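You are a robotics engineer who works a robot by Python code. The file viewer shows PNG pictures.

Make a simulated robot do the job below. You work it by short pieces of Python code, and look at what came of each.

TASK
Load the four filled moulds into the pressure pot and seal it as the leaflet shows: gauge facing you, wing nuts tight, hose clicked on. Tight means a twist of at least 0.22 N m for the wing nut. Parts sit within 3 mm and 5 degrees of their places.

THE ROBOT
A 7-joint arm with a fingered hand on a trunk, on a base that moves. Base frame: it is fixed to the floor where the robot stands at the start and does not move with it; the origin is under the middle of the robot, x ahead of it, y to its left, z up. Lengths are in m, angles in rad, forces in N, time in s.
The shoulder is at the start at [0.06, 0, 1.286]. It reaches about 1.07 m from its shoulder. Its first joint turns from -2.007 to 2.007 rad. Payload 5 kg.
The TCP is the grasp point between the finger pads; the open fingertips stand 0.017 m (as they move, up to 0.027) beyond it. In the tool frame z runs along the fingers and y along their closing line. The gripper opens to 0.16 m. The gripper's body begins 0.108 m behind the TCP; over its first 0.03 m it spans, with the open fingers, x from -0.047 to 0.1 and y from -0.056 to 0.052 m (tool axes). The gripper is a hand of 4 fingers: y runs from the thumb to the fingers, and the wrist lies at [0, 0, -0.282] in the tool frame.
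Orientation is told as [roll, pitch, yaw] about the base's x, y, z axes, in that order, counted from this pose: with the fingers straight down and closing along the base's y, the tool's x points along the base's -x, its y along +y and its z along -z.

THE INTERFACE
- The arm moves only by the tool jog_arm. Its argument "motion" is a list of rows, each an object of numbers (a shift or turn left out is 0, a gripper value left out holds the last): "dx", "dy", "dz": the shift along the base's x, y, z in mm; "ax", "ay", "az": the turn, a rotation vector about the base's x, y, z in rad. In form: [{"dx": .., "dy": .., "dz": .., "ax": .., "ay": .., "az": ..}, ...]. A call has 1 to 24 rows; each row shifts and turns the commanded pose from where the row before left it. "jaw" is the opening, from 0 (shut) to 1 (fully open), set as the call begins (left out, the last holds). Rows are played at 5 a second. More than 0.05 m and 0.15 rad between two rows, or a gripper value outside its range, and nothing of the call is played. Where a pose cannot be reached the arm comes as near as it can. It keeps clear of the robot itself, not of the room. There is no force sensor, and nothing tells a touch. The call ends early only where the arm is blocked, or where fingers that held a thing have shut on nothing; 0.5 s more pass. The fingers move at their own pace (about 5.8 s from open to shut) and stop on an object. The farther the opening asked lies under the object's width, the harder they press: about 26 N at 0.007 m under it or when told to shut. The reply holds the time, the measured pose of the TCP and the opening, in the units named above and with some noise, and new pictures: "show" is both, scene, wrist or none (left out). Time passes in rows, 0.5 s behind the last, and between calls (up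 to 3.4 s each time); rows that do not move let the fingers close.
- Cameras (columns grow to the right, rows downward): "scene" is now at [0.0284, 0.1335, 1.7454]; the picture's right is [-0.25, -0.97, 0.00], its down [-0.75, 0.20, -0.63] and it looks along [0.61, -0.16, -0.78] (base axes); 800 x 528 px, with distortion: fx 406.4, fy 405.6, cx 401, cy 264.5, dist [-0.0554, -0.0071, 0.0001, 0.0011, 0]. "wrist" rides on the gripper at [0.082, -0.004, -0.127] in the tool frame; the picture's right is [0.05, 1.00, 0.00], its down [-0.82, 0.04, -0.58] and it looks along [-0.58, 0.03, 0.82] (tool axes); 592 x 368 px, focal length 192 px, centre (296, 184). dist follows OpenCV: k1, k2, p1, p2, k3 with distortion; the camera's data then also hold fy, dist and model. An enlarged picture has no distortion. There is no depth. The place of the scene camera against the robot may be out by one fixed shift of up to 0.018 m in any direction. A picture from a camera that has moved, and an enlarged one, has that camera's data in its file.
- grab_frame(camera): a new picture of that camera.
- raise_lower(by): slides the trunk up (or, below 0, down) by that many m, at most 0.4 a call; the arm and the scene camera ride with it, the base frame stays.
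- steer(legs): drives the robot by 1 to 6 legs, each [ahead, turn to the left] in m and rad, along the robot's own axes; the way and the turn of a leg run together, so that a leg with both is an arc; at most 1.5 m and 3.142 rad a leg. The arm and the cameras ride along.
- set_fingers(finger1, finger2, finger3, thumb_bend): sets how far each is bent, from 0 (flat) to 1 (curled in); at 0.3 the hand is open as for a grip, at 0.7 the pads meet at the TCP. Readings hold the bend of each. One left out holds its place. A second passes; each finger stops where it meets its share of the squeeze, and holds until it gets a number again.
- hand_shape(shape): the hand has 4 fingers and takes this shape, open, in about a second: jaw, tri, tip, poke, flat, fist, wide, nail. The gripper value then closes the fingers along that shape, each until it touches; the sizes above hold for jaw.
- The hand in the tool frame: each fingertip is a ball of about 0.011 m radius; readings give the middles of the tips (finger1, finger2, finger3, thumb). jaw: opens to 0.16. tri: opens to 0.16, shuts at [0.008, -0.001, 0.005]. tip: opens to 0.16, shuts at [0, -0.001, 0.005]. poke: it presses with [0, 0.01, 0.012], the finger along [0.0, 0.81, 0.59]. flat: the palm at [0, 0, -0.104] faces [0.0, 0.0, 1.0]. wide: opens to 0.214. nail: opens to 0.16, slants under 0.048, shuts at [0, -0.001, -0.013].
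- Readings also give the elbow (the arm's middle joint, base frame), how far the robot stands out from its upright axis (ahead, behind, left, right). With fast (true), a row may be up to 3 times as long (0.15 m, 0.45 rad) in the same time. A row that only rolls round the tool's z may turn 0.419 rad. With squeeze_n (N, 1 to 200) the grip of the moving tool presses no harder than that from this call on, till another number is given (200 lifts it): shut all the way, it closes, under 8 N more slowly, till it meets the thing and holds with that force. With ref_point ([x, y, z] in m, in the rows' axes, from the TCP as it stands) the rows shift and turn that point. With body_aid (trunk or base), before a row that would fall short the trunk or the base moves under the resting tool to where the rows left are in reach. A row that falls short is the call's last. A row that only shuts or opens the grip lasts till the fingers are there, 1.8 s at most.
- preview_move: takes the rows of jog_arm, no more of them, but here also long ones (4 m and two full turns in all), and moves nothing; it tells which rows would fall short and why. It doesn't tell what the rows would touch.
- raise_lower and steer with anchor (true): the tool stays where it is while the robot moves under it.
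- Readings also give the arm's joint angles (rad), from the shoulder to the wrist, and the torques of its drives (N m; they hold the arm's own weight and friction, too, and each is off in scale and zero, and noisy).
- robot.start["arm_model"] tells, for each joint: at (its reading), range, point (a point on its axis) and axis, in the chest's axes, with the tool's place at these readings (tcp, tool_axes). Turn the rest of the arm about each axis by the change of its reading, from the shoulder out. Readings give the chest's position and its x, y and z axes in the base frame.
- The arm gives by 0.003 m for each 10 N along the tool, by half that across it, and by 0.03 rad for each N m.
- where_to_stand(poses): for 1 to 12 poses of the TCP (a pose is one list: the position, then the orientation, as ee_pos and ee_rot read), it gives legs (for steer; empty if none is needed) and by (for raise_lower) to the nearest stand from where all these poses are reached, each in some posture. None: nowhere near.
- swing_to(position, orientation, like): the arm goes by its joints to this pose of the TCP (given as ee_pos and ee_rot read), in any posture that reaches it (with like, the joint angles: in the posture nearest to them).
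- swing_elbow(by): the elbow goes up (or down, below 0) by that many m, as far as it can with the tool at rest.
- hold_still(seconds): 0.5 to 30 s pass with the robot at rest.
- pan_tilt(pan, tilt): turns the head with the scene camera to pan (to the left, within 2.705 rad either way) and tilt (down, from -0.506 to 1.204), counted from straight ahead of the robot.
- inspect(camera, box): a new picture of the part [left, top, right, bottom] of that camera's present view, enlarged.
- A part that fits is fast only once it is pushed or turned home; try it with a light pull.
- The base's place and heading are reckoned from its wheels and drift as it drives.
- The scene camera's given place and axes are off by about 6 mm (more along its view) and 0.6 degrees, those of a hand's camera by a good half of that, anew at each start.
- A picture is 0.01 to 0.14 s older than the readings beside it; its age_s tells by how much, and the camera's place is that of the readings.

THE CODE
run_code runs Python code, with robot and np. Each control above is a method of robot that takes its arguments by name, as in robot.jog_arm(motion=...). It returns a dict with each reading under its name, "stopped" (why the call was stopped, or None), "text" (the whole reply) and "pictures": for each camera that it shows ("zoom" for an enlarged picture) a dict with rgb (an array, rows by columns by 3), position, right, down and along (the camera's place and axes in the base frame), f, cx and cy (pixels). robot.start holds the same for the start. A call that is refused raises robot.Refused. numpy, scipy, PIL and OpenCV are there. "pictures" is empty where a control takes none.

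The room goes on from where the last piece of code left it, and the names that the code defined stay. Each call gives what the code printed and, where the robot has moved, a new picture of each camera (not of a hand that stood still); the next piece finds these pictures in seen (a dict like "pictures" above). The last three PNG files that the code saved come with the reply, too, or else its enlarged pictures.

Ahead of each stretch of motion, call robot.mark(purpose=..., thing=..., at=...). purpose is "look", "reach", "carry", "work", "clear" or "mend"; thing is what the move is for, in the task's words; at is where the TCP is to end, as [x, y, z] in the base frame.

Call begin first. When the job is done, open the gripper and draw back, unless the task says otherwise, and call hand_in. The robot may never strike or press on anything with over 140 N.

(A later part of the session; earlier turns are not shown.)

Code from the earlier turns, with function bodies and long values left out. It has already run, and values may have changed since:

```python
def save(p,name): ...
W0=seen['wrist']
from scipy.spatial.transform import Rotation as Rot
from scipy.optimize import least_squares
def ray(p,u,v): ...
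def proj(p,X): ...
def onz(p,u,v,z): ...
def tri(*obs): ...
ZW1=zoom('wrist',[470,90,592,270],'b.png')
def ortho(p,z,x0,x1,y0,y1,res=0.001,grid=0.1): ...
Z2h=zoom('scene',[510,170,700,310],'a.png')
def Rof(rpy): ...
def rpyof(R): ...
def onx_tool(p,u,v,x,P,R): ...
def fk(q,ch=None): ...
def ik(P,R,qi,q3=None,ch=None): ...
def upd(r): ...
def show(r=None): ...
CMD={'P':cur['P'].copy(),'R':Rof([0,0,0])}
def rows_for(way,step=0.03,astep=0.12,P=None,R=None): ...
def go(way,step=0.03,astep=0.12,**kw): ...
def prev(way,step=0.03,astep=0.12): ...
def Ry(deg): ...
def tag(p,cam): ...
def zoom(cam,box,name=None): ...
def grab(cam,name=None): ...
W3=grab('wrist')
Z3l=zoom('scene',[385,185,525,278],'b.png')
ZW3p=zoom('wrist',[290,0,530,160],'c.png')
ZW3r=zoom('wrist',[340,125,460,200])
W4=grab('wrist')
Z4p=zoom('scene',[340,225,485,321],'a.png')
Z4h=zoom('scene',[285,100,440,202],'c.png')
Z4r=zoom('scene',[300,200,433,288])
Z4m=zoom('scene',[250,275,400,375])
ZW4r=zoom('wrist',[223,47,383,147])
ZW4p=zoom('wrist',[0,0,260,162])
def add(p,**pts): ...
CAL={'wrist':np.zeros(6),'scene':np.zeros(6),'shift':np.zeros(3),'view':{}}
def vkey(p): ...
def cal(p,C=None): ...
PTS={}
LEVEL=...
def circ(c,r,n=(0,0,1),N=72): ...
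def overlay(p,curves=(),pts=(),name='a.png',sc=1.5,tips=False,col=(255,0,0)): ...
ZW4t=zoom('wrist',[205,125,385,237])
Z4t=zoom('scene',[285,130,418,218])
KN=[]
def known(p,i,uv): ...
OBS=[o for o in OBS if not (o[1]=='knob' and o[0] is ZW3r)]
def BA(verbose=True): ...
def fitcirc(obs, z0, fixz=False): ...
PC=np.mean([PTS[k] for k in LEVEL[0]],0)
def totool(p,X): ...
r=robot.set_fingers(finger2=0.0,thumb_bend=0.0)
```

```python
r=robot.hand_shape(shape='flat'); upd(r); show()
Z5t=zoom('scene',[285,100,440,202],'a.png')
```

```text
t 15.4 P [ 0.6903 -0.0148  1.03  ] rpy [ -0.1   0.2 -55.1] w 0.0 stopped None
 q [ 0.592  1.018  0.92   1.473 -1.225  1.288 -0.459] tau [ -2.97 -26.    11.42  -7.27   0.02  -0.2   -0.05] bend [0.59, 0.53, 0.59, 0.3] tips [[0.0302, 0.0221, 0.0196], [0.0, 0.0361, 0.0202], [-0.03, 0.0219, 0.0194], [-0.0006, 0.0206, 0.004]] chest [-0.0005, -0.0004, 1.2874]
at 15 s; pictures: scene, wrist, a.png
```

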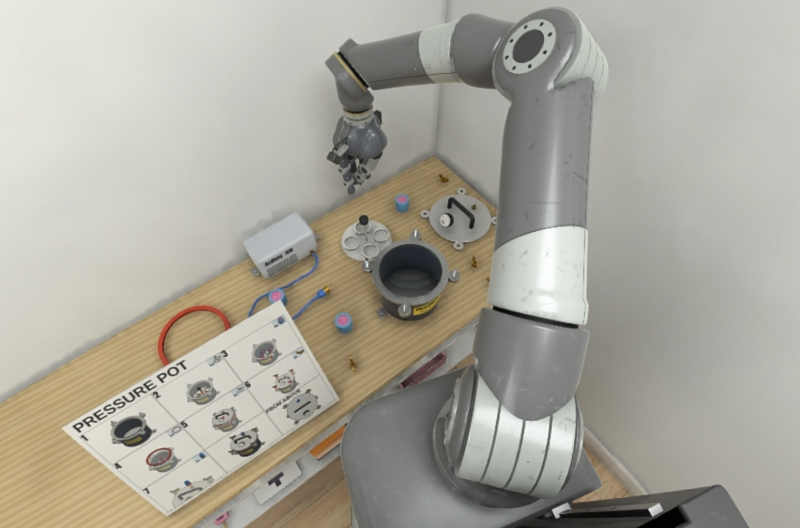

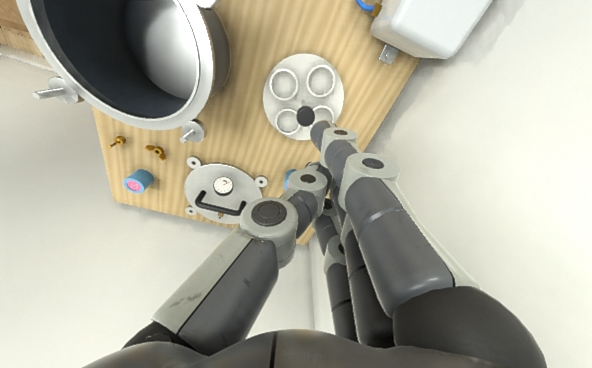

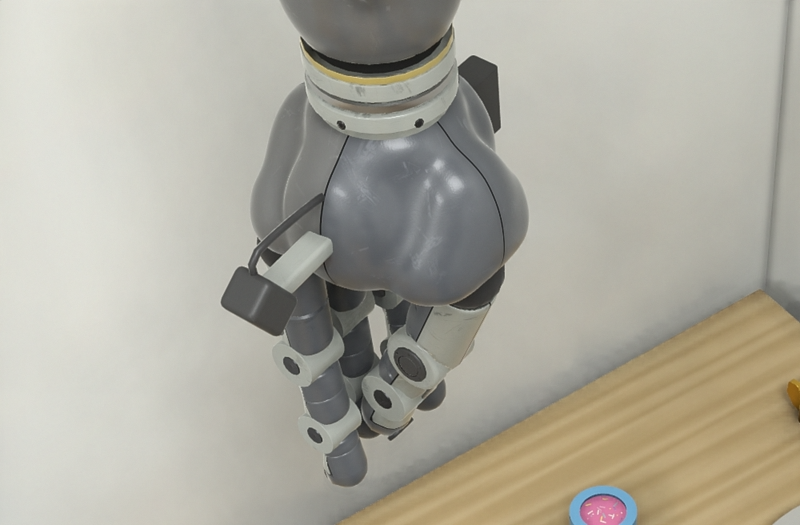

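```python
def ft(r): upd(r); print(r['clock'],r['shape'],r['gripper_width'],r['bend'],r['fingertips'],r['stopped'])
ft(robot.hold_still(seconds=0.5)); Wa=grab('wrist','a.png')
ft(robot.set_fingers(thumb_bend=0.3,finger1=0.0))
ft(robot.set_fingers(finger1=0.0)); Wb=grab('wrist','b.png')
```

```text
15.9 flat 0.0 [0.64, 0.51, 0.64, 0.3] [[0.0301, 0.0126, 0.018], [-0.0006, 0.0411, 0.0204], [-0.0299, 0.0115, 0.0164], [0.0001, 0.0244, 0.0005]] None
17.2 fingers 0.0872 [0.47, 0.61, 0.64, 0.29] [[0.0301, 0.0468, 0.0196], [-0.0001, 0.015, 0.0185], [-0.0299, 0.0115, 0.0164], [0.0009, -0.0509, 0.0171]] None
18.5 fingers 0.1382 [0.45, 0.61, 0.64, 0.3] [[0.0297, 0.053, 0.0193], [-0.0001, 0.015, 0.0185], [-0.0299, 0.0115, 0.0164], [0.0, -0.0962, 0.0032]] None
at 18 s; pictures: scene, wrist, a.png, b.png
```

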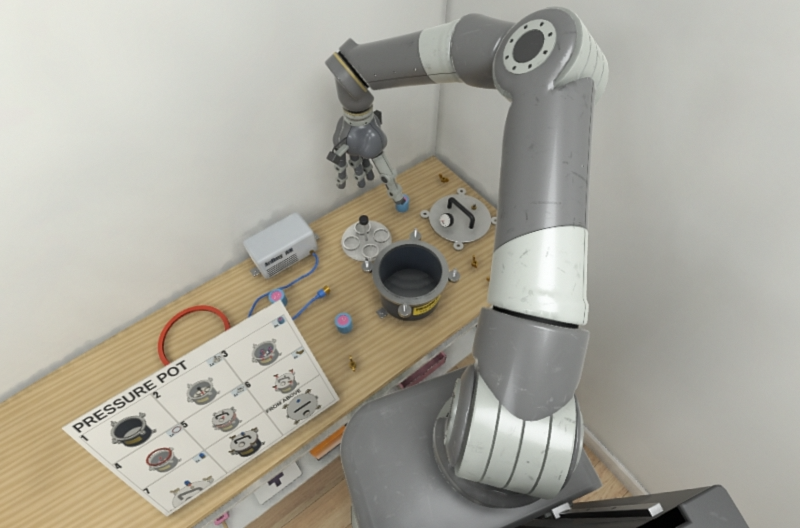

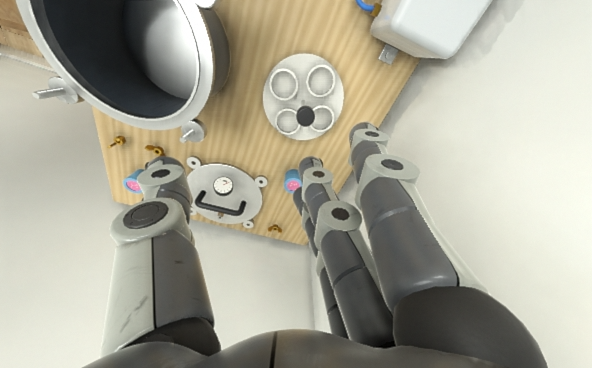

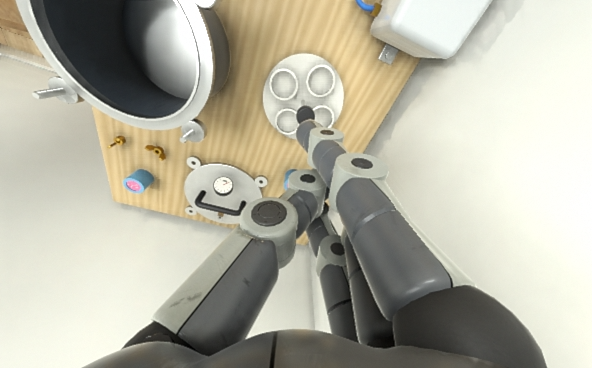

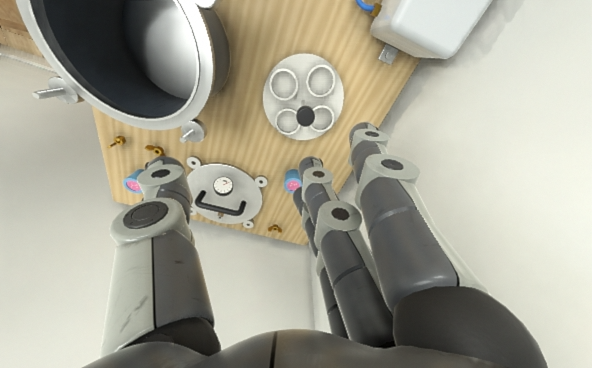

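```python
r=robot.hold_still(seconds=0.5); ft(r); print(r['text'])
```

```text
19.0 fingers 0.146 [0.41, 0.61, 0.64, 0.3] [[0.0298, 0.0618, 0.0174], [-0.0001, 0.015, 0.0185], [-0.0299, 0.0115, 0.0164], [0.0, -0.0962, 0.0032]] None
clock: 19.0
ee_pos: [0.6904, -0.0148, 1.03]
ee_rot: [-0.002, 0.001, -0.962]
gripper_width: 0.146
shape: fingers
bend: [0.41, 0.61, 0.64, 0.3]
fingertips: [[0.0298, 0.0618, 0.0174], [-0.0001, 0.015, 0.0185], [-0.0299, 0.0115, 0.0164], [0.0, -0.0962, 0.0032]]
joint angles: [0.592, 1.018, 0.92, 1.473, -1.225, 1.286, -0.457]
joint torques: [-2.68, -26.11, 11.02, -7.12, -0.06, -0.09, -0.11]
elbow: [0.3615, -0.1665, 1.4714]
trunk travel left (down, up): [-0.895, 0.095]
robot x, y, heading: [0.0011, 0.0026, -0.001]
stands out: [0.759, 0.302, 0.345, 0.345]
chest position: [-0.0005, -0.0004, 1.2874]
chest axes: [[1.0, 0.0, -0.0001], [0.0, 1.0, 0.0], [0.0001, 0.0, 1.0]]
head pan, tilt: [-0.353, 1.0]
at 19 s; pictures: scene, wrist
```

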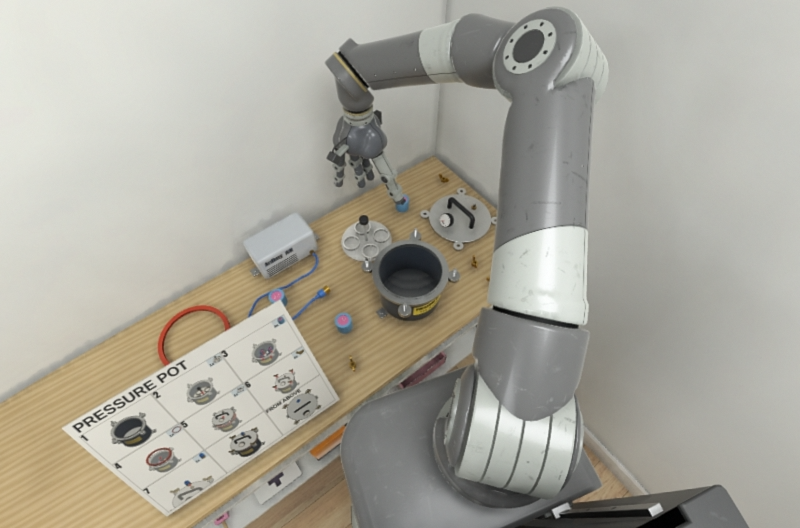

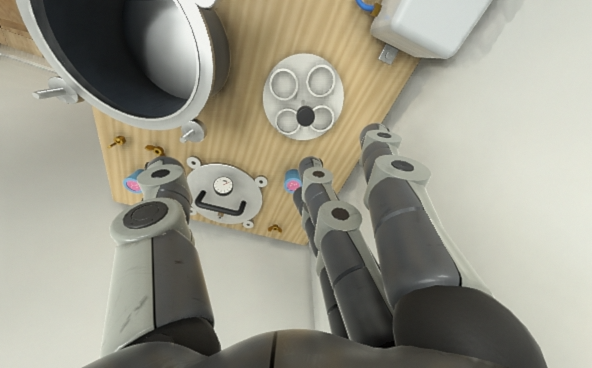

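```python
FB=np.array([0.037,-0.107]); FL=[0.057,0.0425,0.0275]; TB=np.array([-0.038,-0.102]); TL=[0.0515,0.040,0.028]
FR=[0.013,0.0125,0.011,0.010]; TR=[0.016,0.016,0.0135,0.013]
def straight(y,B=FB,L=FL):
    a=np.arcsin((y-B[0])/sum(L)); d=np.array([np.sin(a),np.cos(a)]); return np.array([B,B+d*L[0],B+d*(L[0]+L[1]),B+d*sum(L)])
def bowed(y,z,B=FB,L=FL,sg=1,ratio=0.8):
    def ch(x):
        a=np.cumsum([x[0],-sg*x[1],-sg*x[1]*ratio]); return np.vstack([B,B+np.cumsum(np.array(L)[:,None]*np.stack([np.sin(a),np.cos(a)],1),0)])
    return ch(least_squares(lambda x:ch(x)[3]-[y,z],[sg*0.4,0.6]).x)
def thumb(y,z=0.004): return bowed(y,z,TB,TL,-1,-0.1)
print(bowed(0.0357,0.0058),thumb(-0.0393))
def spheres(ch,x,rad,n=7):
    out=[]
    for i in range(3):
        for s in np.linspace(0,1,n): out.append([x,*(ch[i]*(1-s)+ch[i+1]*s),rad[i]*(1-s)+rad[i+1]*s])
    return np.array(out)
PALM=np.array([[x,y,-0.119,0.015] for x in np.linspace(-0.035,0.035,5) for y in np.linspace(-0.041,0.037,5)]+[[0.085,-0.004,-0.13,0.018],[0.065,-0.004,-0.135,0.01],[-0.06,0,-0.15,0.018]])
ZT=0.7835; ZF=0.787; ZLIP=0.908; ZFL=0.902; HM=0.036; ZPL=ZF+0.004
def d_cyl(X,c,r,z0,z1,ri=None):
    rho=np.hypot(X[:,0]-c[0],X[:,1]-c[1]); dr=rho-r if ri is None else np.maximum(rho-r,ri-rho); dz=np.maximum(X[:,2]-z1,z0-X[:,2])
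    return np.hypot(np.maximum(dr,0),np.maximum(dz,0))+np.minimum(np.maximum(dr,dz),0)
def envd(X,nb=(90,-90,180),stud0=0):
    D={'wall':d_cyl(X,(0,0),0.079,ZT,ZLIP,0.076),'flange':d_cyl(X,(0,0),0.092,ZFL-0.006,ZFL,0.076),'post':d_cyl(X,(0,0),0.004,ZF,0.88),'knob':d_cyl(X,(0,0),0.013,0.872,0.886),'rings':X[:,2]-(ZPL+0.0065)}
    for k in range(4):
        a=np.radians(stud0+90*k); c=0.105*np.array([np.cos(a),np.sin(a)]); D['stud%d'%k]=np.minimum(d_cyl(X,c,0.004,0.9,0.931),d_cyl(X,c,0.015,0.89,0.905))
    for a in nb: D['nb%d'%a]=d_cyl(X,0.044*np.array([np.cos(np.radians(a)),np.sin(np.radians(a))]),0.02,ZF,ZPL+HM)
    return D
def clear(parts,P,R,**kw):
    out={}
    for n,S in parts.items():
        for k,d in envd(S[:,:3]@R.T+P,**kw).items(): out[n+'-'+k]=float((d-S[:,3]).min())
    return out
def pose(x,f2,th,side,dep=0.005,lift=0.0):
    # mould at (0.044,0); side=+1: camera outward
    R=Rot.from_euler('z',x[0]).as_matrix()@Ry(180 if side>0 else 0)@Rot.from_euler('YX',[side*x[1],x[2]]).as_matrix()
    a=R@np.array([0,*f2[3]]); b=R@np.array([0,*th[3]]); m=(a*0.033+b*0.030)/0.063
    P=np.array([0.044-m[0],-m[1],ZPL+HM+lift-dep-max(a[2],b[2])]); return P,R,a[2]-b[2]
from scipy.optimize import minimize
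def best(f2,th,inner,side=1,lift=0.0,maxdz=0.015,**kw):
    parts={'f2':spheres(f2,0,FR),'th':spheres(th,0,TR),'out':spheres(straight(0.1234),0.03*side,FR),'palm':PALM}
    if inner is not None: parts['in']=spheres(inner,-0.03*side,FR)
    def c(x):
        P,R,dz=pose(x,f2,th,side,lift=lift); return -min(clear(parts,P,R,**kw).values())+max(0,abs(dz)-maxdz)
    s=min((minimize(c,x0,method='Nelder-Mead',options=dict(xatol=2e-3,fatol=1e-5,initial_simplex=np.vstack([x0,np.array(x0)+0.1*np.eye(3)]))) for x0 in ([0,0.25,0],[0.2,0.2,0.1],[-0.2,0.2,-0.1])),key=lambda s:s.fun)
    P,R,dz=pose(s.x,f2,th,side,lift=lift); cl=clear(parts,P,R,**kw)
    return np.degrees(s.x).round(1),round(dz,4),[(k,round(v*1000,1)) for k,v in sorted(cl.items(),key=lambda t:t[1])[:5]]
print(pose([0,0.25,0],straight(0.015),thumb(-0.048),1)[1])
for y2 in (0.015,0.025,0.035):
    for nm,inner in (('none',None),('flat',straight(0.012)),('splay',straight(0.1234))):
        print('C',y2,nm,best(straight(y2),thumb(y2-0.063),inner))
    print('P*',y2,best(straight(y2),straight(y2-0.063,TB,TL),straight(0.012)))
print('tip',best(bowed(0.03,0.006),thumb(-0.033),None))
```

```text
[[ 0.037  -0.107 ]
 [ 0.0628 -0.0562]
 [ 0.0542 -0.0145]
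 [ 0.0357  0.0058]] [[-0.038  -0.102 ]
 [-0.0657 -0.0586]
 [-0.0486 -0.0224]
 [-0.0393  0.004 ]]
[[ 0.9689 -0.      0.2474]
 [-0.     -1.     -0.    ]
 [ 0.2474  0.     -0.9689]]
C 0.015 none (array([12.7,  8.3, -2.4]), np.float64(-0.0113), [('th-nb90', 2.6), ('out-flange', 2.6), ('th-wall', 2.6), ('f2-wall', 2.6), ('f2-flange', 3.1)])
C 0.015 flat (array([23.6, -0.5, -8.5]), np.float64(-0.0046), [('th-nb90', -1.9), ('in-nb-90', -1.8), ('f2-wall', -1.8), ('th-wall', -1.7), ('f2-flange', -1.5)])
C 0.015 splay (array([30.7,  5.3, -4.8]), np.float64(-0.0088), [('th-nb90', -4.7), ('f2-wall', -4.6), ('f2-flange', -4.6), ('in-flange', -4.6), ('in-wall', -1.4)])
P* 0.015 (array([ 24.8,  -3.6, -11.9]), np.float64(0.012), [('in-nb-90', -0.8), ('th-nb90', -0.8), ('f2-wall', -0.6), ('f2-flange', -0.6), ('th-rings', -0.5)])
C 0.025 none (array([18.3,  4.5, -1. ]), np.float64(-0.0143), [('th-wall', 0.2), ('f2-rings', 0.2), ('th-nb90', 0.2), ('out-flange', 0.2), ('f2-wall', 1.1)])
C 0.025 flat (array([24.2, -0.5, -3.9]), np.float64(-0.0111), [('th-nb90', -2.1), ('in-nb-90', -2.1), ('f2-wall', -2.1), ('th-wall', -2.1), ('f2-flange', -1.8)])
C 0.025 splay (array([ 0.6, 14. , -0.5]), np.float64(-0.0144), [('in-wall', -10.8), ('out-flange', -10.5), ('out-wall', -6.4), ('th-wall', -6.1), ('in-flange', -6.0)])
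P* 0.025 (array([-5.6, -0.5, -0.4]), np.float64(-0.0014), [('in-nb-90', 1.5), ('in-knob', 1.5), ('th-wall', 1.5), ('th-flange', 1.6), ('out-flange', 1.6)])
C 0.035 none (array([24.1,  1. , -0.9]), np.float64(-0.015), [('th-nb90', -2.3), ('th-wall', -2.3), ('out-flange', -2.2), ('f2-rings', -0.5), ('f2-wall', 1.6)])
C 0.035 flat (array([24.1,  1. , -0.9]), np.float64(-0.015), [('th-nb90', -2.3), ('th-wall', -2.3), ('out-flange', -2.2), ('f2-rings', -0.5), ('in-nb-90', -0.4)])
C 0.035 splay (array([22.4, 11.8, -4.8]), np.float64(-0.0104), [('in-wall', -10.6), ('in-flange', -10.6), ('out-flange', -7.4), ('th-nb90', -4.1), ('out-wall', -2.8)])
P* 0.035 (array([13.2, -1.7, -1.9]), np.float64(-0.0008), [('in-nb-90', 4.0), ('f2-wall', 4.0), ('th-wall', 4.0), ('out-flange', 4.0), ('f2-flange', 4.0)])
tip (array([12.1, 11.2, -4.9]), np.float64(0.0034), [('f2-wall', -7.0), ('out-flange', -7.0), ('th-wall', -7.0), ('out-wall', -4.4), ('f2-flange', -1.6)])
at 19 s; pictures: none, as the robot has not moved
```

```python
def thj2(p):
    pass
r=go([((0.695,-0.008,0.98),None)],step=0.025,squeeze_n=8)
ft(robot.set_fingers(thumb_bend=1.0,finger3=1.0)); Wa=grab('wrist','a.png')
ft(robot.hold_still(seconds=0.5))
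ft(robot.hold_still(seconds=0.5)); Wb=grab('wrist','b.png')
ft(robot.hold_still(seconds=0.5))
ft(robot.hold_still(seconds=0.5)); Wc=grab('wrist','c.png')
```

```text
t 20.1 P [ 0.6951 -0.0088  0.9793] rpy [ -0.1   0.1 -55.1] w 0.1518 stopped None
 q [ 0.548  1.094  0.867  1.449 -1.244  1.215 -0.408] tau [ -2.38 -26.63  11.34  -6.36   0.01  -0.18  -0.1 ] bend [0.39, 0.61, 0.64, 0.3] tips [[0.0303, 0.0656, 0.0173], [-0.0001, 0.015, 0.0185], [-0.0299, 0.0115, 0.0164], [0.0005, -0.098, 0.0022]] chest [-0.0006, -0.0005, 1.2875]
 err mm [ 0.1 -0.8 -0.7] deg [-0.02  0.13 -0.12]
21.4 fingers 0.1307 [0.37, 0.61, 0.63, 0.34] [[0.0302, 0.0704, 0.0155], [-0.0001, 0.015, 0.0185], [-0.0299, 0.0149, 0.0172], [0.0001, -0.0706, 0.012]] None
21.9 fingers 0.1115 [0.39, 0.61, 0.64, 0.64] [[0.0295, 0.0661, 0.0175], [-0.0001, 0.015, 0.0185], [-0.0299, 0.0149, 0.0172], [-0.0007, -0.0558, 0.0133]] None
22.4 fingers 0.0918 [0.41, 0.61, 0.66, 0.68] [[0.0292, 0.062, 0.0185], [-0.0001, 0.015, 0.0185], [-0.0296, 0.0125, 0.0148], [-0.0005, -0.0411, 0.0147]] None
22.9 fingers 0.0765 [0.41, 0.61, 0.68, 0.7] [[0.0293, 0.0608, 0.0182], [0.0007, 0.016, 0.0174], [-0.03, 0.0075, 0.0132], [-0.0003, -0.0245, 0.0114]] None
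23.4 fingers 0.064 [0.41, 0.61, 0.7, 0.37] [[0.03, 0.0626, 0.0187], [0.0007, 0.016, 0.0174], [-0.0302, 0.0054, 0.0114], [-0.0003, -0.01, 0.0065]] None
at 23 s; pictures: scene, wrist, a.png, b.png, c.png
```

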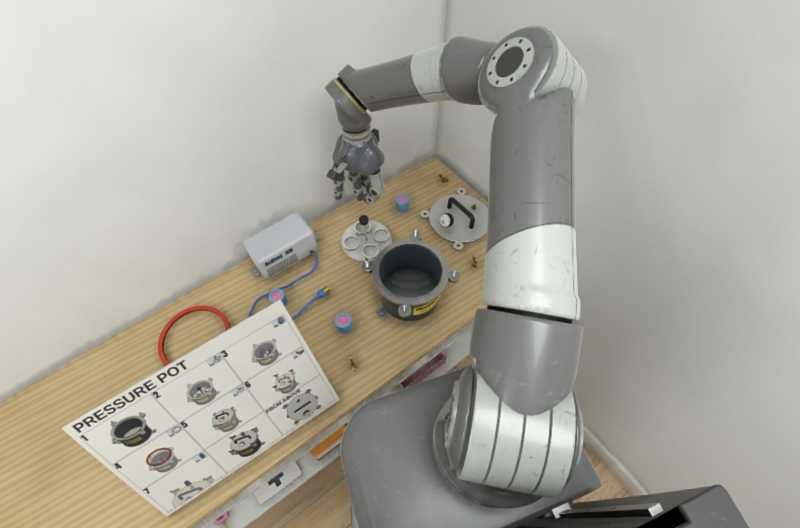

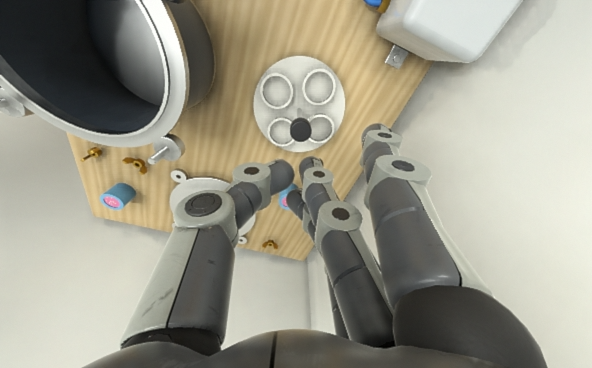

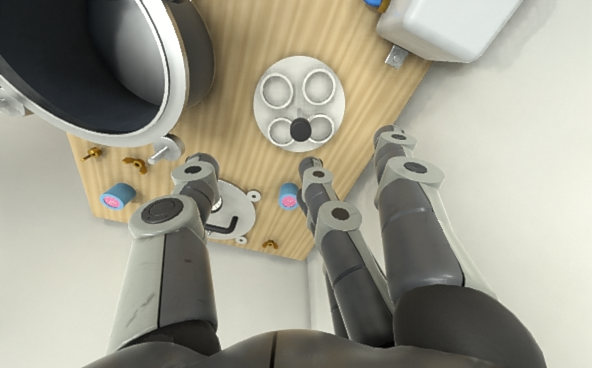

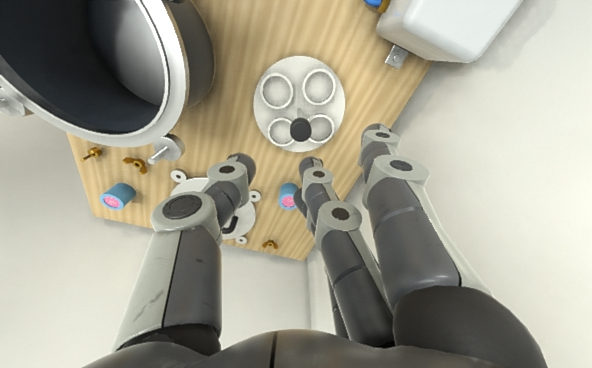

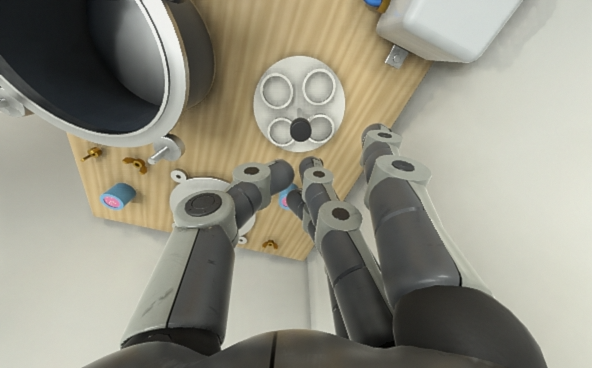

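```python
for W in (Wa,Wb,Wc): pass
for W,a,b in ((Wa,(162,210),(193,170)),(Wb,(182,206),(227,169)),(Wc,(202,204),(250,171))): print(onx_tool(cal(W),*a,0.017,W['P'],W['R']),onx_tool(cal(W),*b,0.013,W['P'],W['R']))
ZW6r=zoom('wrist',[215,50,385,156])
r=go([((0.697,-0.004,0.96),None)],step=0.025,squeeze_n=4)
ft(robot.set_fingers(thumb_bend=0.3,finger1=0.0))
ft(robot.set_fingers(finger1=0.0))
ft(robot.hold_still(seconds=1.0))
ft(robot.hold_still(seconds=1.0))
```

```text
[ 0.017  -0.0608 -0.0567] [ 0.013  -0.0657 -0.0136]
[ 0.017  -0.0531 -0.0532] [ 0.013  -0.0441 -0.0106]
[ 0.017  -0.0439 -0.0518] [ 0.013  -0.0281 -0.0124]
t 24.1 P [ 0.6958 -0.0057  0.9595] rpy [ -0.1   0.  -55.2] w 0.0563 stopped None
 q [ 0.539  1.133  0.869  1.438 -1.274  1.201 -0.386] tau [ -2.19 -26.62  11.7   -5.65  -0.06  -0.19  -0.07] bend [0.42, 0.6, 0.71, 0.86] tips [[0.0302, 0.0611, 0.0181], [0.0005, 0.017, 0.019], [-0.03, 0.0035, 0.0112], [0.0003, -0.0013, 0.0033]] chest [-0.0009, 0.0017, 1.2862]
 err mm [-1.2 -1.7 -0.5] deg [-0.07  0.09 -0.23]
25.4 fingers 0.0722 [0.4, 0.62, 0.73, 0.36] [[0.0302, 0.0651, 0.0172], [-0.0005, 0.0113, 0.018], [-0.03, -0.0012, 0.0081], [0.0005, -0.0169, 0.0082]] None
26.7 fingers 0.0948 [0.38, 0.62, 0.75, 0.35] [[0.0295, 0.0688, 0.016], [-0.0005, 0.0113, 0.018], [-0.0299, -0.0075, 0.0036], [-0.0004, -0.0372, 0.0143]] None
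27.7 fingers 0.1124 [0.36, 0.62, 0.77, 0.67] [[0.0298, 0.0732, 0.0149], [-0.0005, 0.0113, 0.018], [-0.0294, -0.0098, 0.0003], [-0.0004, -0.051, 0.0147]] None
28.7 fingers 0.1262 [0.36, 0.62, 0.78, 0.63] [[0.0295, 0.0742, 0.0151], [-0.0005, 0.0113, 0.018], [-0.0298, -0.0117, -0.0015], [0.0004, -0.0636, 0.013]] None
at 29 s; pictures: scene, wrist, 078_zoom.png
```

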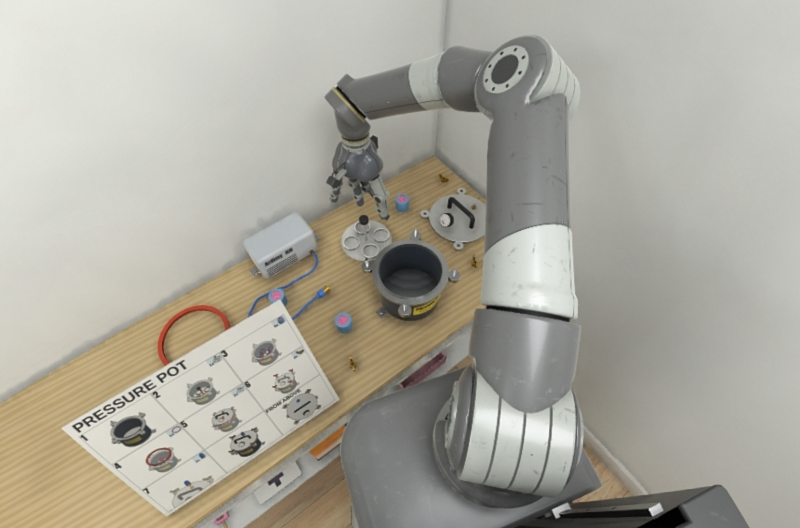

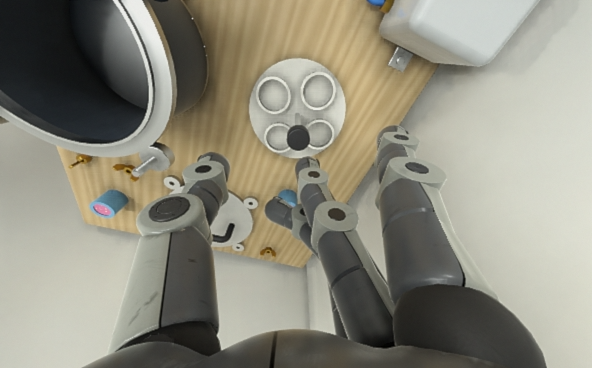

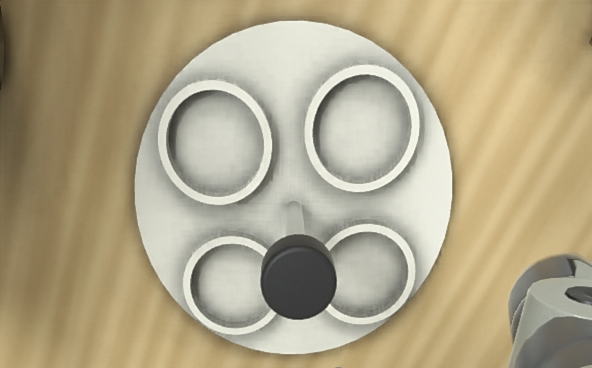

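```python
def thumb_real(y):
    T=np.array([[-0.0706,0.012,-0.0608,-0.0567,-0.0657,-0.0136],[-0.0411,0.0147,-0.0531,-0.0532,-0.0441,-0.0116],[-0.01,0.0065,-0.0439,-0.0518,-0.0281,-0.0134]])
    v=[np.interp(y,T[:,0],T[:,i]) for i in range(6)]; return np.array([TB,v[2:4],v[4:6],v[0:2]])
for y2 in (0.013,0.02):
  for nb in ((90,180),(90,-90,180)):
    for nm,inner in (('flat',straight(0.012)),('b.75',bowed(-0.002,0.001))):
        for lift in (0,0.004):
            print(y2,nb,nm,lift,best(straight(y2),thumb_real(y2-0.063),inner,lift=lift,nb=nb,maxdz=0.010))
Z7t=zoom('scene',[290,130,430,222],'a.png')
```

```text
0.013 (90, 180) flat 0 (array([ 5.6,  7.8, -3.8]), np.float64(0.0004), [('th-nb90', 8.0), ('out-flange', 8.0), ('th-wall', 8.0), ('f2-wall', 8.0), ('f2-flange', 8.3)])
0.013 (90, 180) flat 0.004 (array([ 4.3,  9.5, -3. ]), np.float64(-0.0005), [('out-flange', 9.3), ('th-nb90', 9.3), ('th-wall', 9.3), ('f2-wall', 9.4), ('f2-flange', 9.4)])
0.013 (90, 180) b.75 0 (array([ 6.4,  8.8, -6.5]), np.float64(0.0033), [('out-flange', 6.7), ('in-wall', 6.8), ('th-wall', 6.8), ('th-nb90', 6.9), ('in-post', 7.5)])
0.013 (90, 180) b.75 0.004 (array([ 6.6, 10.2, -7. ]), np.float64(0.0039), [('th-nb90', 7.3), ('in-post', 7.3), ('in-wall', 7.4), ('th-wall', 7.4), ('in-flange', 8.1)])
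0.013 (90, -90, 180) flat 0 (array([24.7,  3.4, -6.9]), np.float64(0.0038), [('th-nb90', -1.1), ('in-nb-90', -1.1), ('f2-wall', -1.0), ('f2-flange', -1.0), ('th-rings', 7.7)])
0.013 (90, -90, 180) flat 0.004 (array([25.5,  7.1, -5.3]), np.float64(0.002), [('th-nb90', -0.7), ('in-nb-90', -0.7), ('f2-wall', -0.7), ('f2-flange', -0.4), ('in-wall', 6.1)])
0.013 (90, -90, 180) b.75 0 (array([ 4.3,  3.3, -3.5]), np.float64(0.0), [('th-wall', 3.9), ('in-nb-90', 3.9), ('in-wall', 3.9), ('f2-wall', 4.2), ('f2-flange', 4.7)])
0.013 (90, -90, 180) b.75 0.004 (array([ 2.6,  6.7, -3.5]), np.float64(-0.0), [('in-nb-90', 5.7), ('th-wall', 5.7), ('in-wall', 5.7), ('th-flange', 5.9), ('in-post', 6.2)])
0.02 (90, 180) flat 0 (array([ 9.3,  5.7, -2.4]), np.float64(-0.0017), [('out-flange', 6.1), ('th-nb90', 6.1), ('th-wall', 6.2), ('f2-wall', 6.2), ('f2-flange', 6.4)])
0.02 (90, 180) flat 0.004 (array([ 7.8,  7.2, -1.5]), np.float64(-0.0027), [('th-nb90', 7.4), ('f2-wall', 7.4), ('f2-flange', 7.4), ('th-wall', 7.4), ('out-flange', 7.5)])
0.02 (90, 180) b.75 0 (array([10.8,  4.7, -3.1]), np.float64(-0.0009), [('th-nb90', 5.5), ('in-post', 5.5), ('f2-wall', 5.5), ('f2-flange', 5.6), ('th-wall', 5.6)])
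0.02 (90, 180) b.75 0.004 (array([11.5,  4.7, -3.5]), np.float64(-0.0004), [('in-post', 5.7), ('th-nb90', 5.7), ('f2-wall', 5.8), ('th-wall', 5.8), ('f2-flange', 5.9)])
0.02 (90, -90, 180) flat 0 (array([25.9,  1.6, -5. ]), np.float64(0.0011), [('th-nb90', -1.5), ('in-nb-90', -1.5), ('f2-wall', -1.4), ('f2-flange', -1.4), ('th-rings', 10.4)])
0.02 (90, -90, 180) flat 0.004 (array([26.3,  1.2, -5.8]), np.float64(0.002), [('th-nb90', -1.0), ('in-nb-90', -1.0), ('f2-wall', -1.0), ('f2-flange', -0.8), ('th-wall', 10.9)])
0.02 (90, -90, 180) b.75 0 (array([10.8,  4.6, -3.2]), np.float64(-0.0008), [('in-post', 5.5), ('th-nb90', 5.5), ('th-wall', 5.5), ('f2-wall', 5.5), ('f2-flange', 5.6)])
0.02 (90, -90, 180) b.75 0.004 (array([11.4,  4.9, -3.4]), np.float64(-0.0006), [('in-post', 5.7), ('th-nb90', 5.7), ('f2-wall', 5.8), ('in-wall', 5.8), ('f2-flange', 5.9)])
at 29 s; pictures: a.png
```

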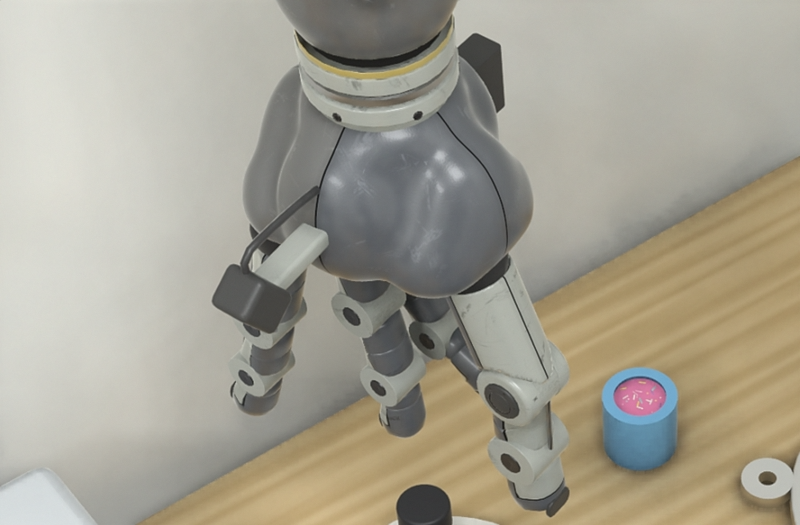

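```python
print('f3 j2',onx_tool(cal(Z7t),427,340,-0.017,Z7t['P'],Z7t['R']))
print('knob',onz(cal(ZW6r),298.5,284,0.8827))
def Rt_(yaw,ty=0,tx=0): return Ry(yaw)@Rot.from_euler('YX',np.radians([ty,tx])).as_matrix()
Rg=Rt_(-55,0,-4); knob=np.array([0.7001,-0.0004,0.8757])
Pg=knob-Rg@np.array([0,-0.0145,0.0163]); print(Pg)
robot.mark(purpose='reach',thing='rack',at=Pg.tolist())
ft(robot.set_fingers(finger1=0.0,finger3=0.74))
r=go([(Pg+[0,0,0.03],Rg,0.025),(Pg,None,0.012)])
Zw=zoom('wrist',[190,110,390,235]); Zs=zoom('scene',[300,180,433,268])
overlay(Zw,[circ(knob+[0,0,0.007],0.013)],tips=True,name='a.png',sc=2); overlay(Zs,[circ(knob+[0,0,0.007],0.013)],tips=True,name='b.png')
```

```text
f3 j2 [-0.017   0.0094 -0.0183]
knob [ 0.7015 -0.001   0.8827]
[0.711  0.0072 0.893 ]
30.0 fingers 0.1426 [0.36, 0.62, 0.77, 0.32] [[0.0305, 0.0728, 0.015], [-0.0005, 0.0113, 0.018], [-0.0299, -0.0076, -0.0018], [0.0002, -0.081, 0.0094]] None
t 31.5 P [0.7117 0.0068 0.8913] rpy [  4.2  -0.1 -55.1] w 0.1576 stopped None
 q [ 0.524  1.251  0.84   1.41  -1.319  1.035 -0.295] tau [ -3.31 -28.    10.42  -5.08   0.44  -0.38  -0.1 ] bend [0.36, 0.62, 0.74, 0.3] tips [[0.0305, 0.0728, 0.015], [-0.0005, 0.0113, 0.018], [-0.0303, 0.0007, 0.0005], [-0.0005, -0.0958, 0.0034]] chest [-0.0006, 0.0018, 1.2857]
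 err mm [ 0.6826 -0.4444 -1.6718] deg [ 0.01 -0.22 -0.12]
at 32 s; pictures: scene, wrist, a.png, b.png
```

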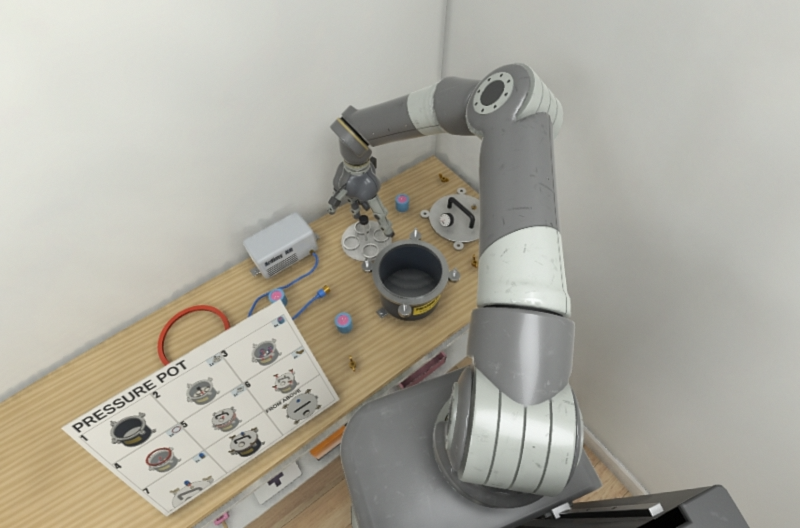

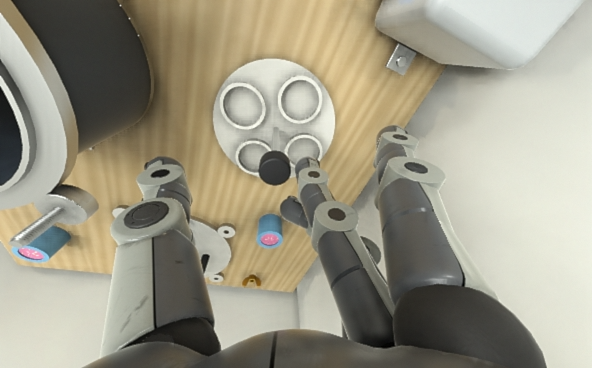

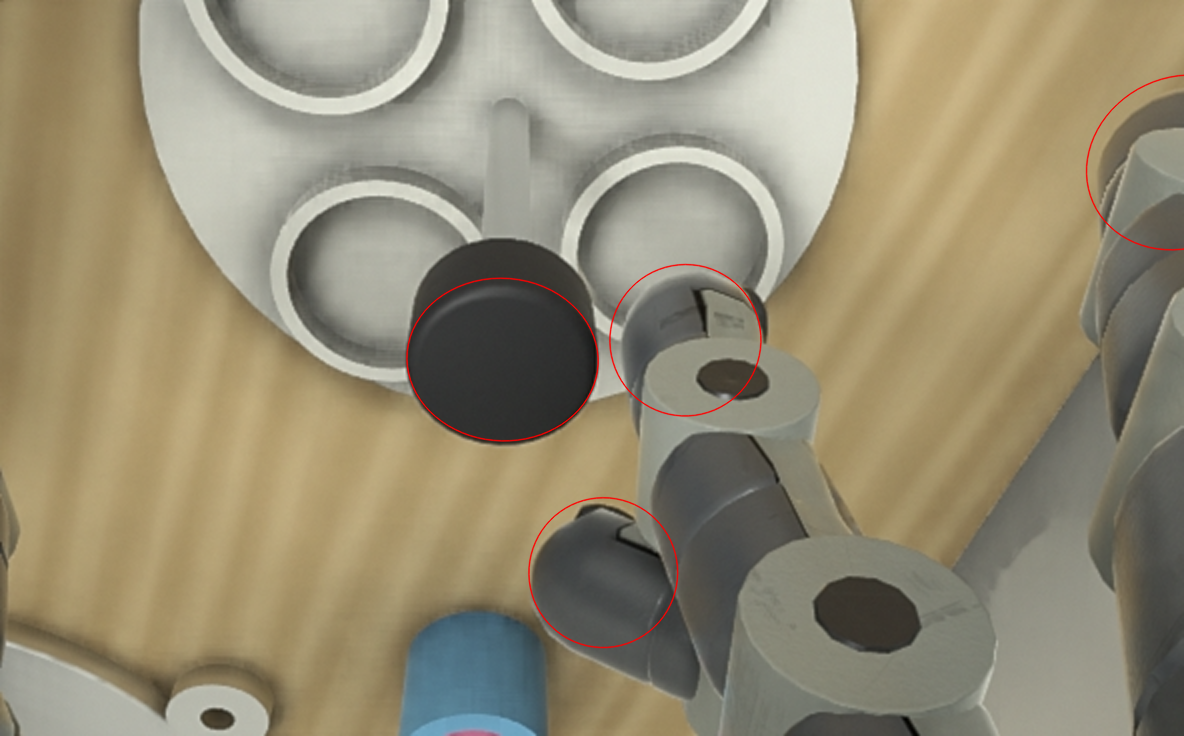

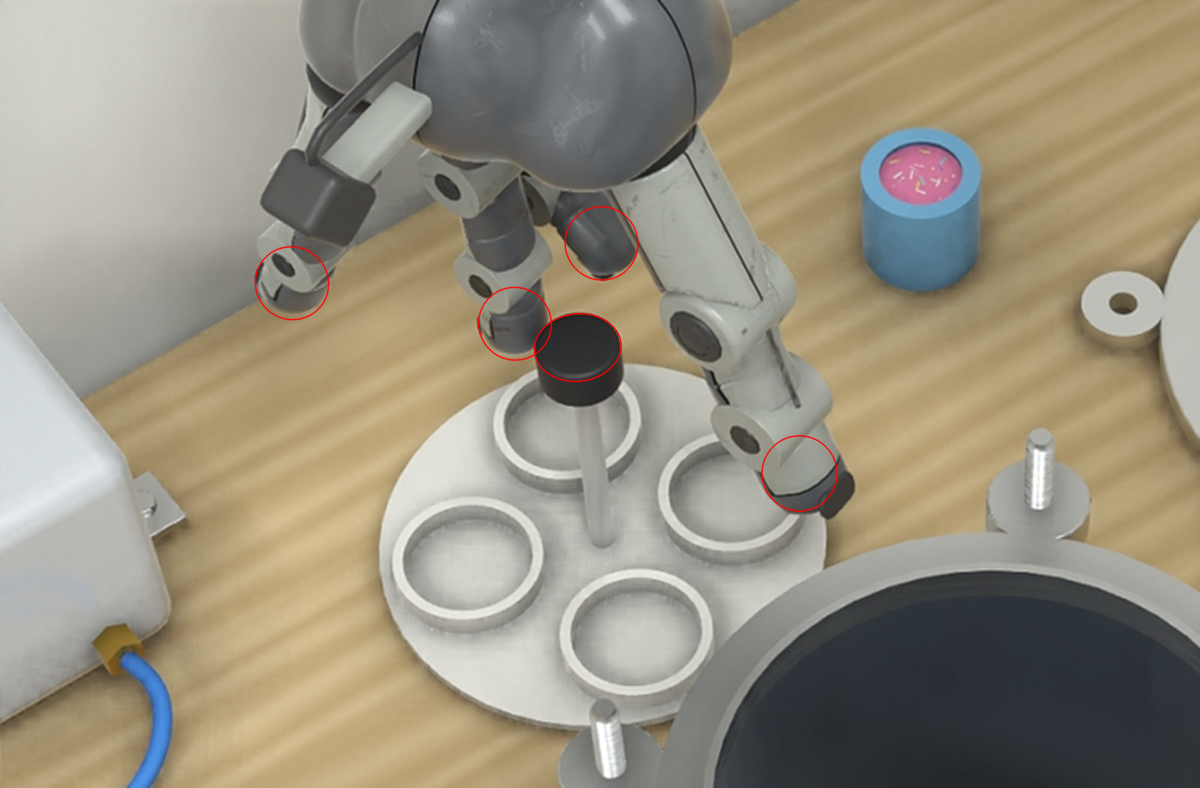

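```python
r=go([(CMD['P']+CMD['R']@np.array([0,-0.0025,0])+[0,0,0.001],None)],squeeze_n=10)
ft(robot.set_fingers(thumb_bend=1.0,finger1=0.7))
ft(robot.hold_still(seconds=1.5))
ft(robot.hold_still(seconds=1.0))
Zw=zoom('wrist',[190,50,390,215]); Zs=zoom('scene',[300,180,433,268])
overlay(Zw,[circ(knob+[0,0,0.007],0.013)],tips=True,name='a.png',sc=2); overlay(Zs,[circ(knob+[0,0,0.007],0.013)],tips=True,name='b.png')
```

```text
t 32.2 P [0.7114 0.005  0.8933] rpy [  4.1  -0.2 -55.2] w 0.1585 stopped None
 q [ 0.532  1.244  0.841  1.421 -1.321  1.033 -0.291] tau [ -2.74 -26.94  11.44  -5.78   0.03  -0.16  -0.17] bend [0.36, 0.62, 0.74, 0.3] tips [[0.0305, 0.0728, 0.015], [-0.0005, 0.0113, 0.018], [-0.0303, 0.0007, 0.0005], [0.0003, -0.0972, 0.002]] chest [-0.0001, -0.0006, 1.2862]
 err mm [ 2.4255 -0.814  -0.4974] deg [-0.1  -0.15 -0.18]
33.5 fingers 0.1084 [0.45, 0.62, 0.74, 0.3] [[0.0307, 0.0522, 0.0187], [-0.0005, 0.0113, 0.018], [-0.0303, 0.0007, 0.0005], [0.0001, -0.0671, 0.0144]] None
35.0 fingers 0.0698 [0.44, 0.59, 0.74, 0.33] [[0.0304, 0.0538, 0.0179], [0.0003, 0.0187, 0.0194], [-0.0303, 0.0007, 0.0005], [-0.0009, -0.0259, 0.0148]] None
36.0 fingers 0.0719 [0.43, 0.59, 0.74, 0.33] [[0.03, 0.0571, 0.0187], [-0.0001, 0.0196, 0.0198], [-0.0303, 0.0007, 0.0005], [0.001, -0.0234, 0.0143]] None
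at 36 s; pictures: scene, wrist, a.png, b.png
```

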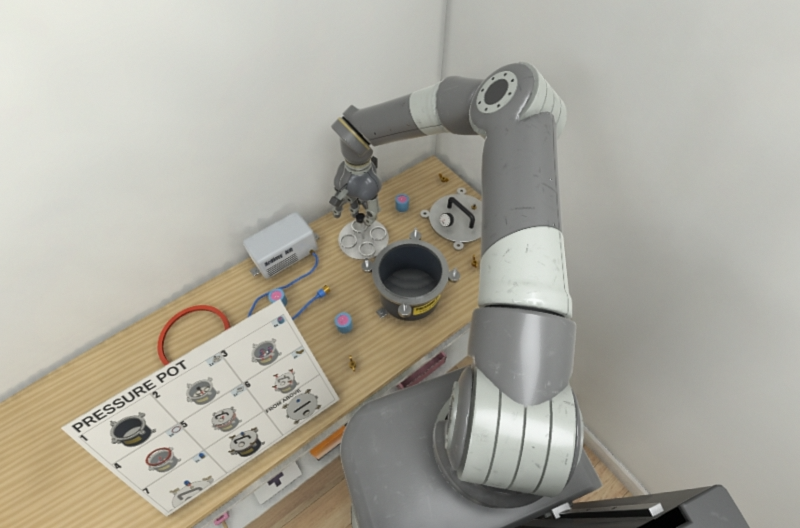

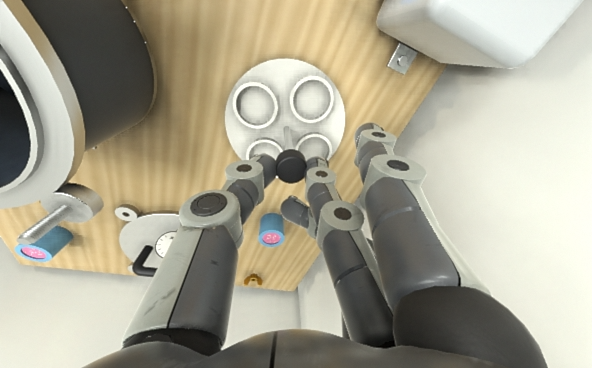

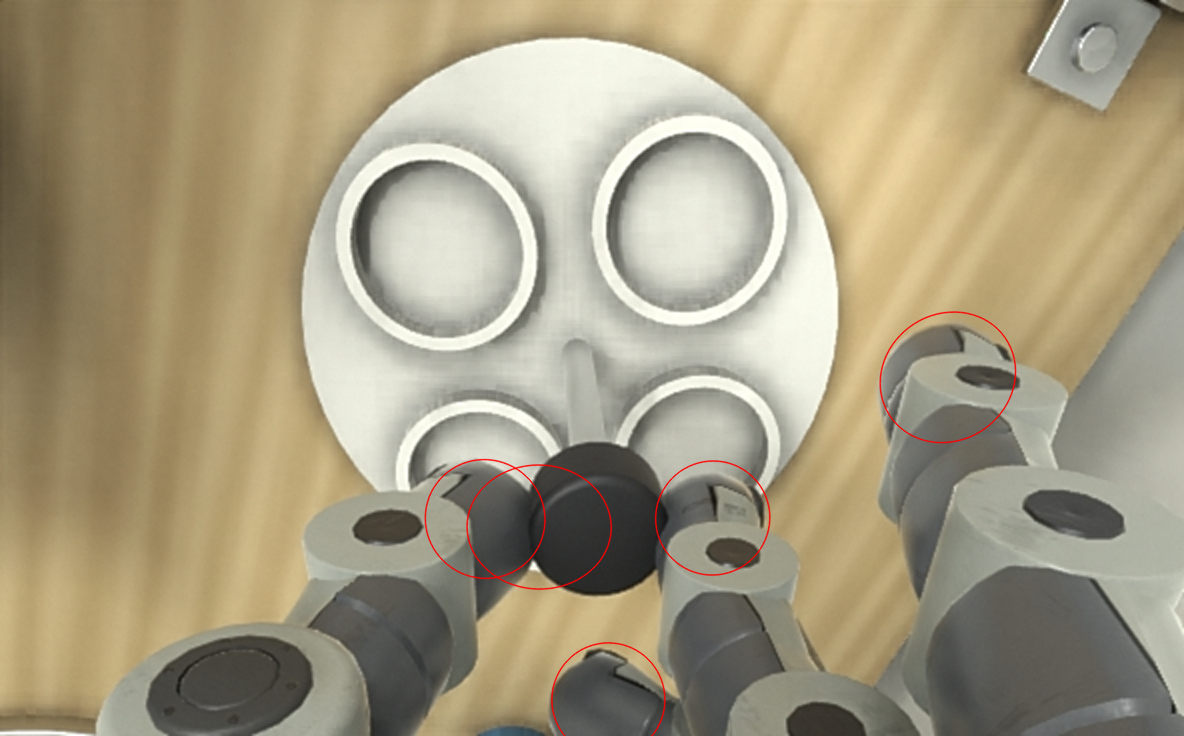

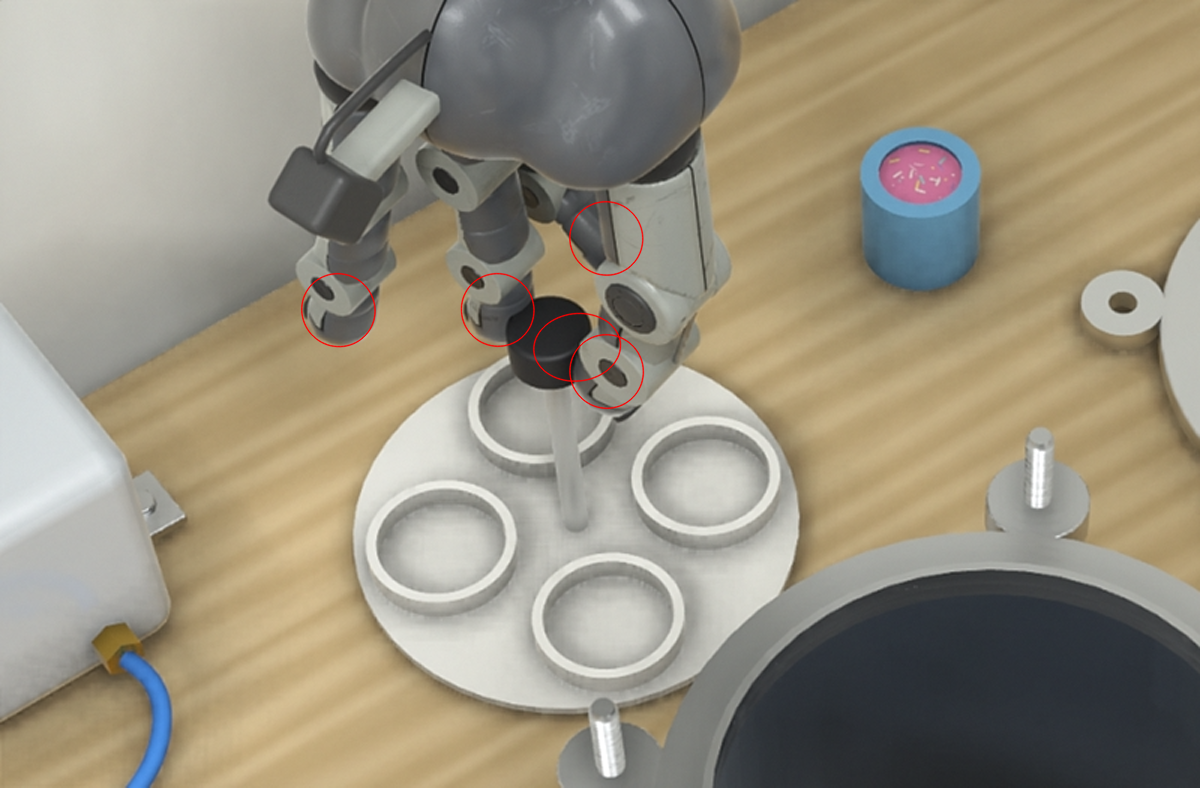

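```python
def Rz(deg): return Rot.from_euler('z',np.radians(deg)).as_matrix()
kn=onz(cal(Zw),597/2,532/2,0.8827); print(kn)
a=onz(cal(Zw),437/2,247/2,0.7947); b=onz(cal(Zw),690/2,219/2,0.7947); print(a,b,np.degrees(np.arctan2(*(b-a)[1::-1]))-45)
kt=totool(Zw,kn); print('knob top in tool',kt)
R2=Rz(-25)@CMD['R']; Ptop=np.array([PC[0],PC[1],0.8827+0.165])-R2@kt
robot.mark(purpose='carry',thing='rack',at=[Ptop[0],Ptop[1],0.897])
ft(robot.set_fingers(finger1=0.72))
P0=CMD['P'].copy()
r=go([(P0+[0,0,0.015],None,0.008),(P0+[-0.005,0,0.09],None,0.025),(P0+[-0.04,-0.012,0.16],Rz(-5)@CMD['R'],0.027),(Ptop+[0.02,0.006,0],Rz(2)@R2,0.03),(Ptop,R2,0.011)])
Zw=zoom('wrist',[150,10,430,184],'a.png'); Zs=zoom('scene',[335,175,515,325],'b.png')
```

```text
[0.7092 0.0051 0.8827]
[0.6645 0.0084 0.7947] [0.7104 0.0504 0.7947] -2.519647064323877
knob top in tool [ 0.0013 -0.0025  0.0103]
36.9 fingers 0.0698 [0.45, 0.59, 0.74, 0.33] [[0.0297, 0.0552, 0.0196], [-0.0001, 0.0196, 0.0198], [-0.0303, 0.0007, 0.0005], [0.001, -0.0234, 0.0143]] None
t 40.8 P [ 0.498  -0.0585  1.0569] rpy [  3.8   0.3 -80.1] w 0.0679 stopped None
 q [ 1.093  0.644  1.117  2.194 -1.093  0.881  0.185] tau [ -2.94 -14.17   9.01  -7.37   0.    -0.26  -0.11] bend [0.45, 0.59, 0.74, 0.33] tips [[0.0303, 0.0532, 0.0188], [-0.0001, 0.0196, 0.0198], [-0.0303, 0.0007, 0.0005], [0.001, -0.0234, 0.0143]] chest [0.0009, 0.0002, 1.2864]
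 err mm [ 1.7045 -1.1293 -1.2924] deg [ 0.25  0.21 -0.1 ]
at 41 s; pictures: scene, wrist, a.png, b.png
```

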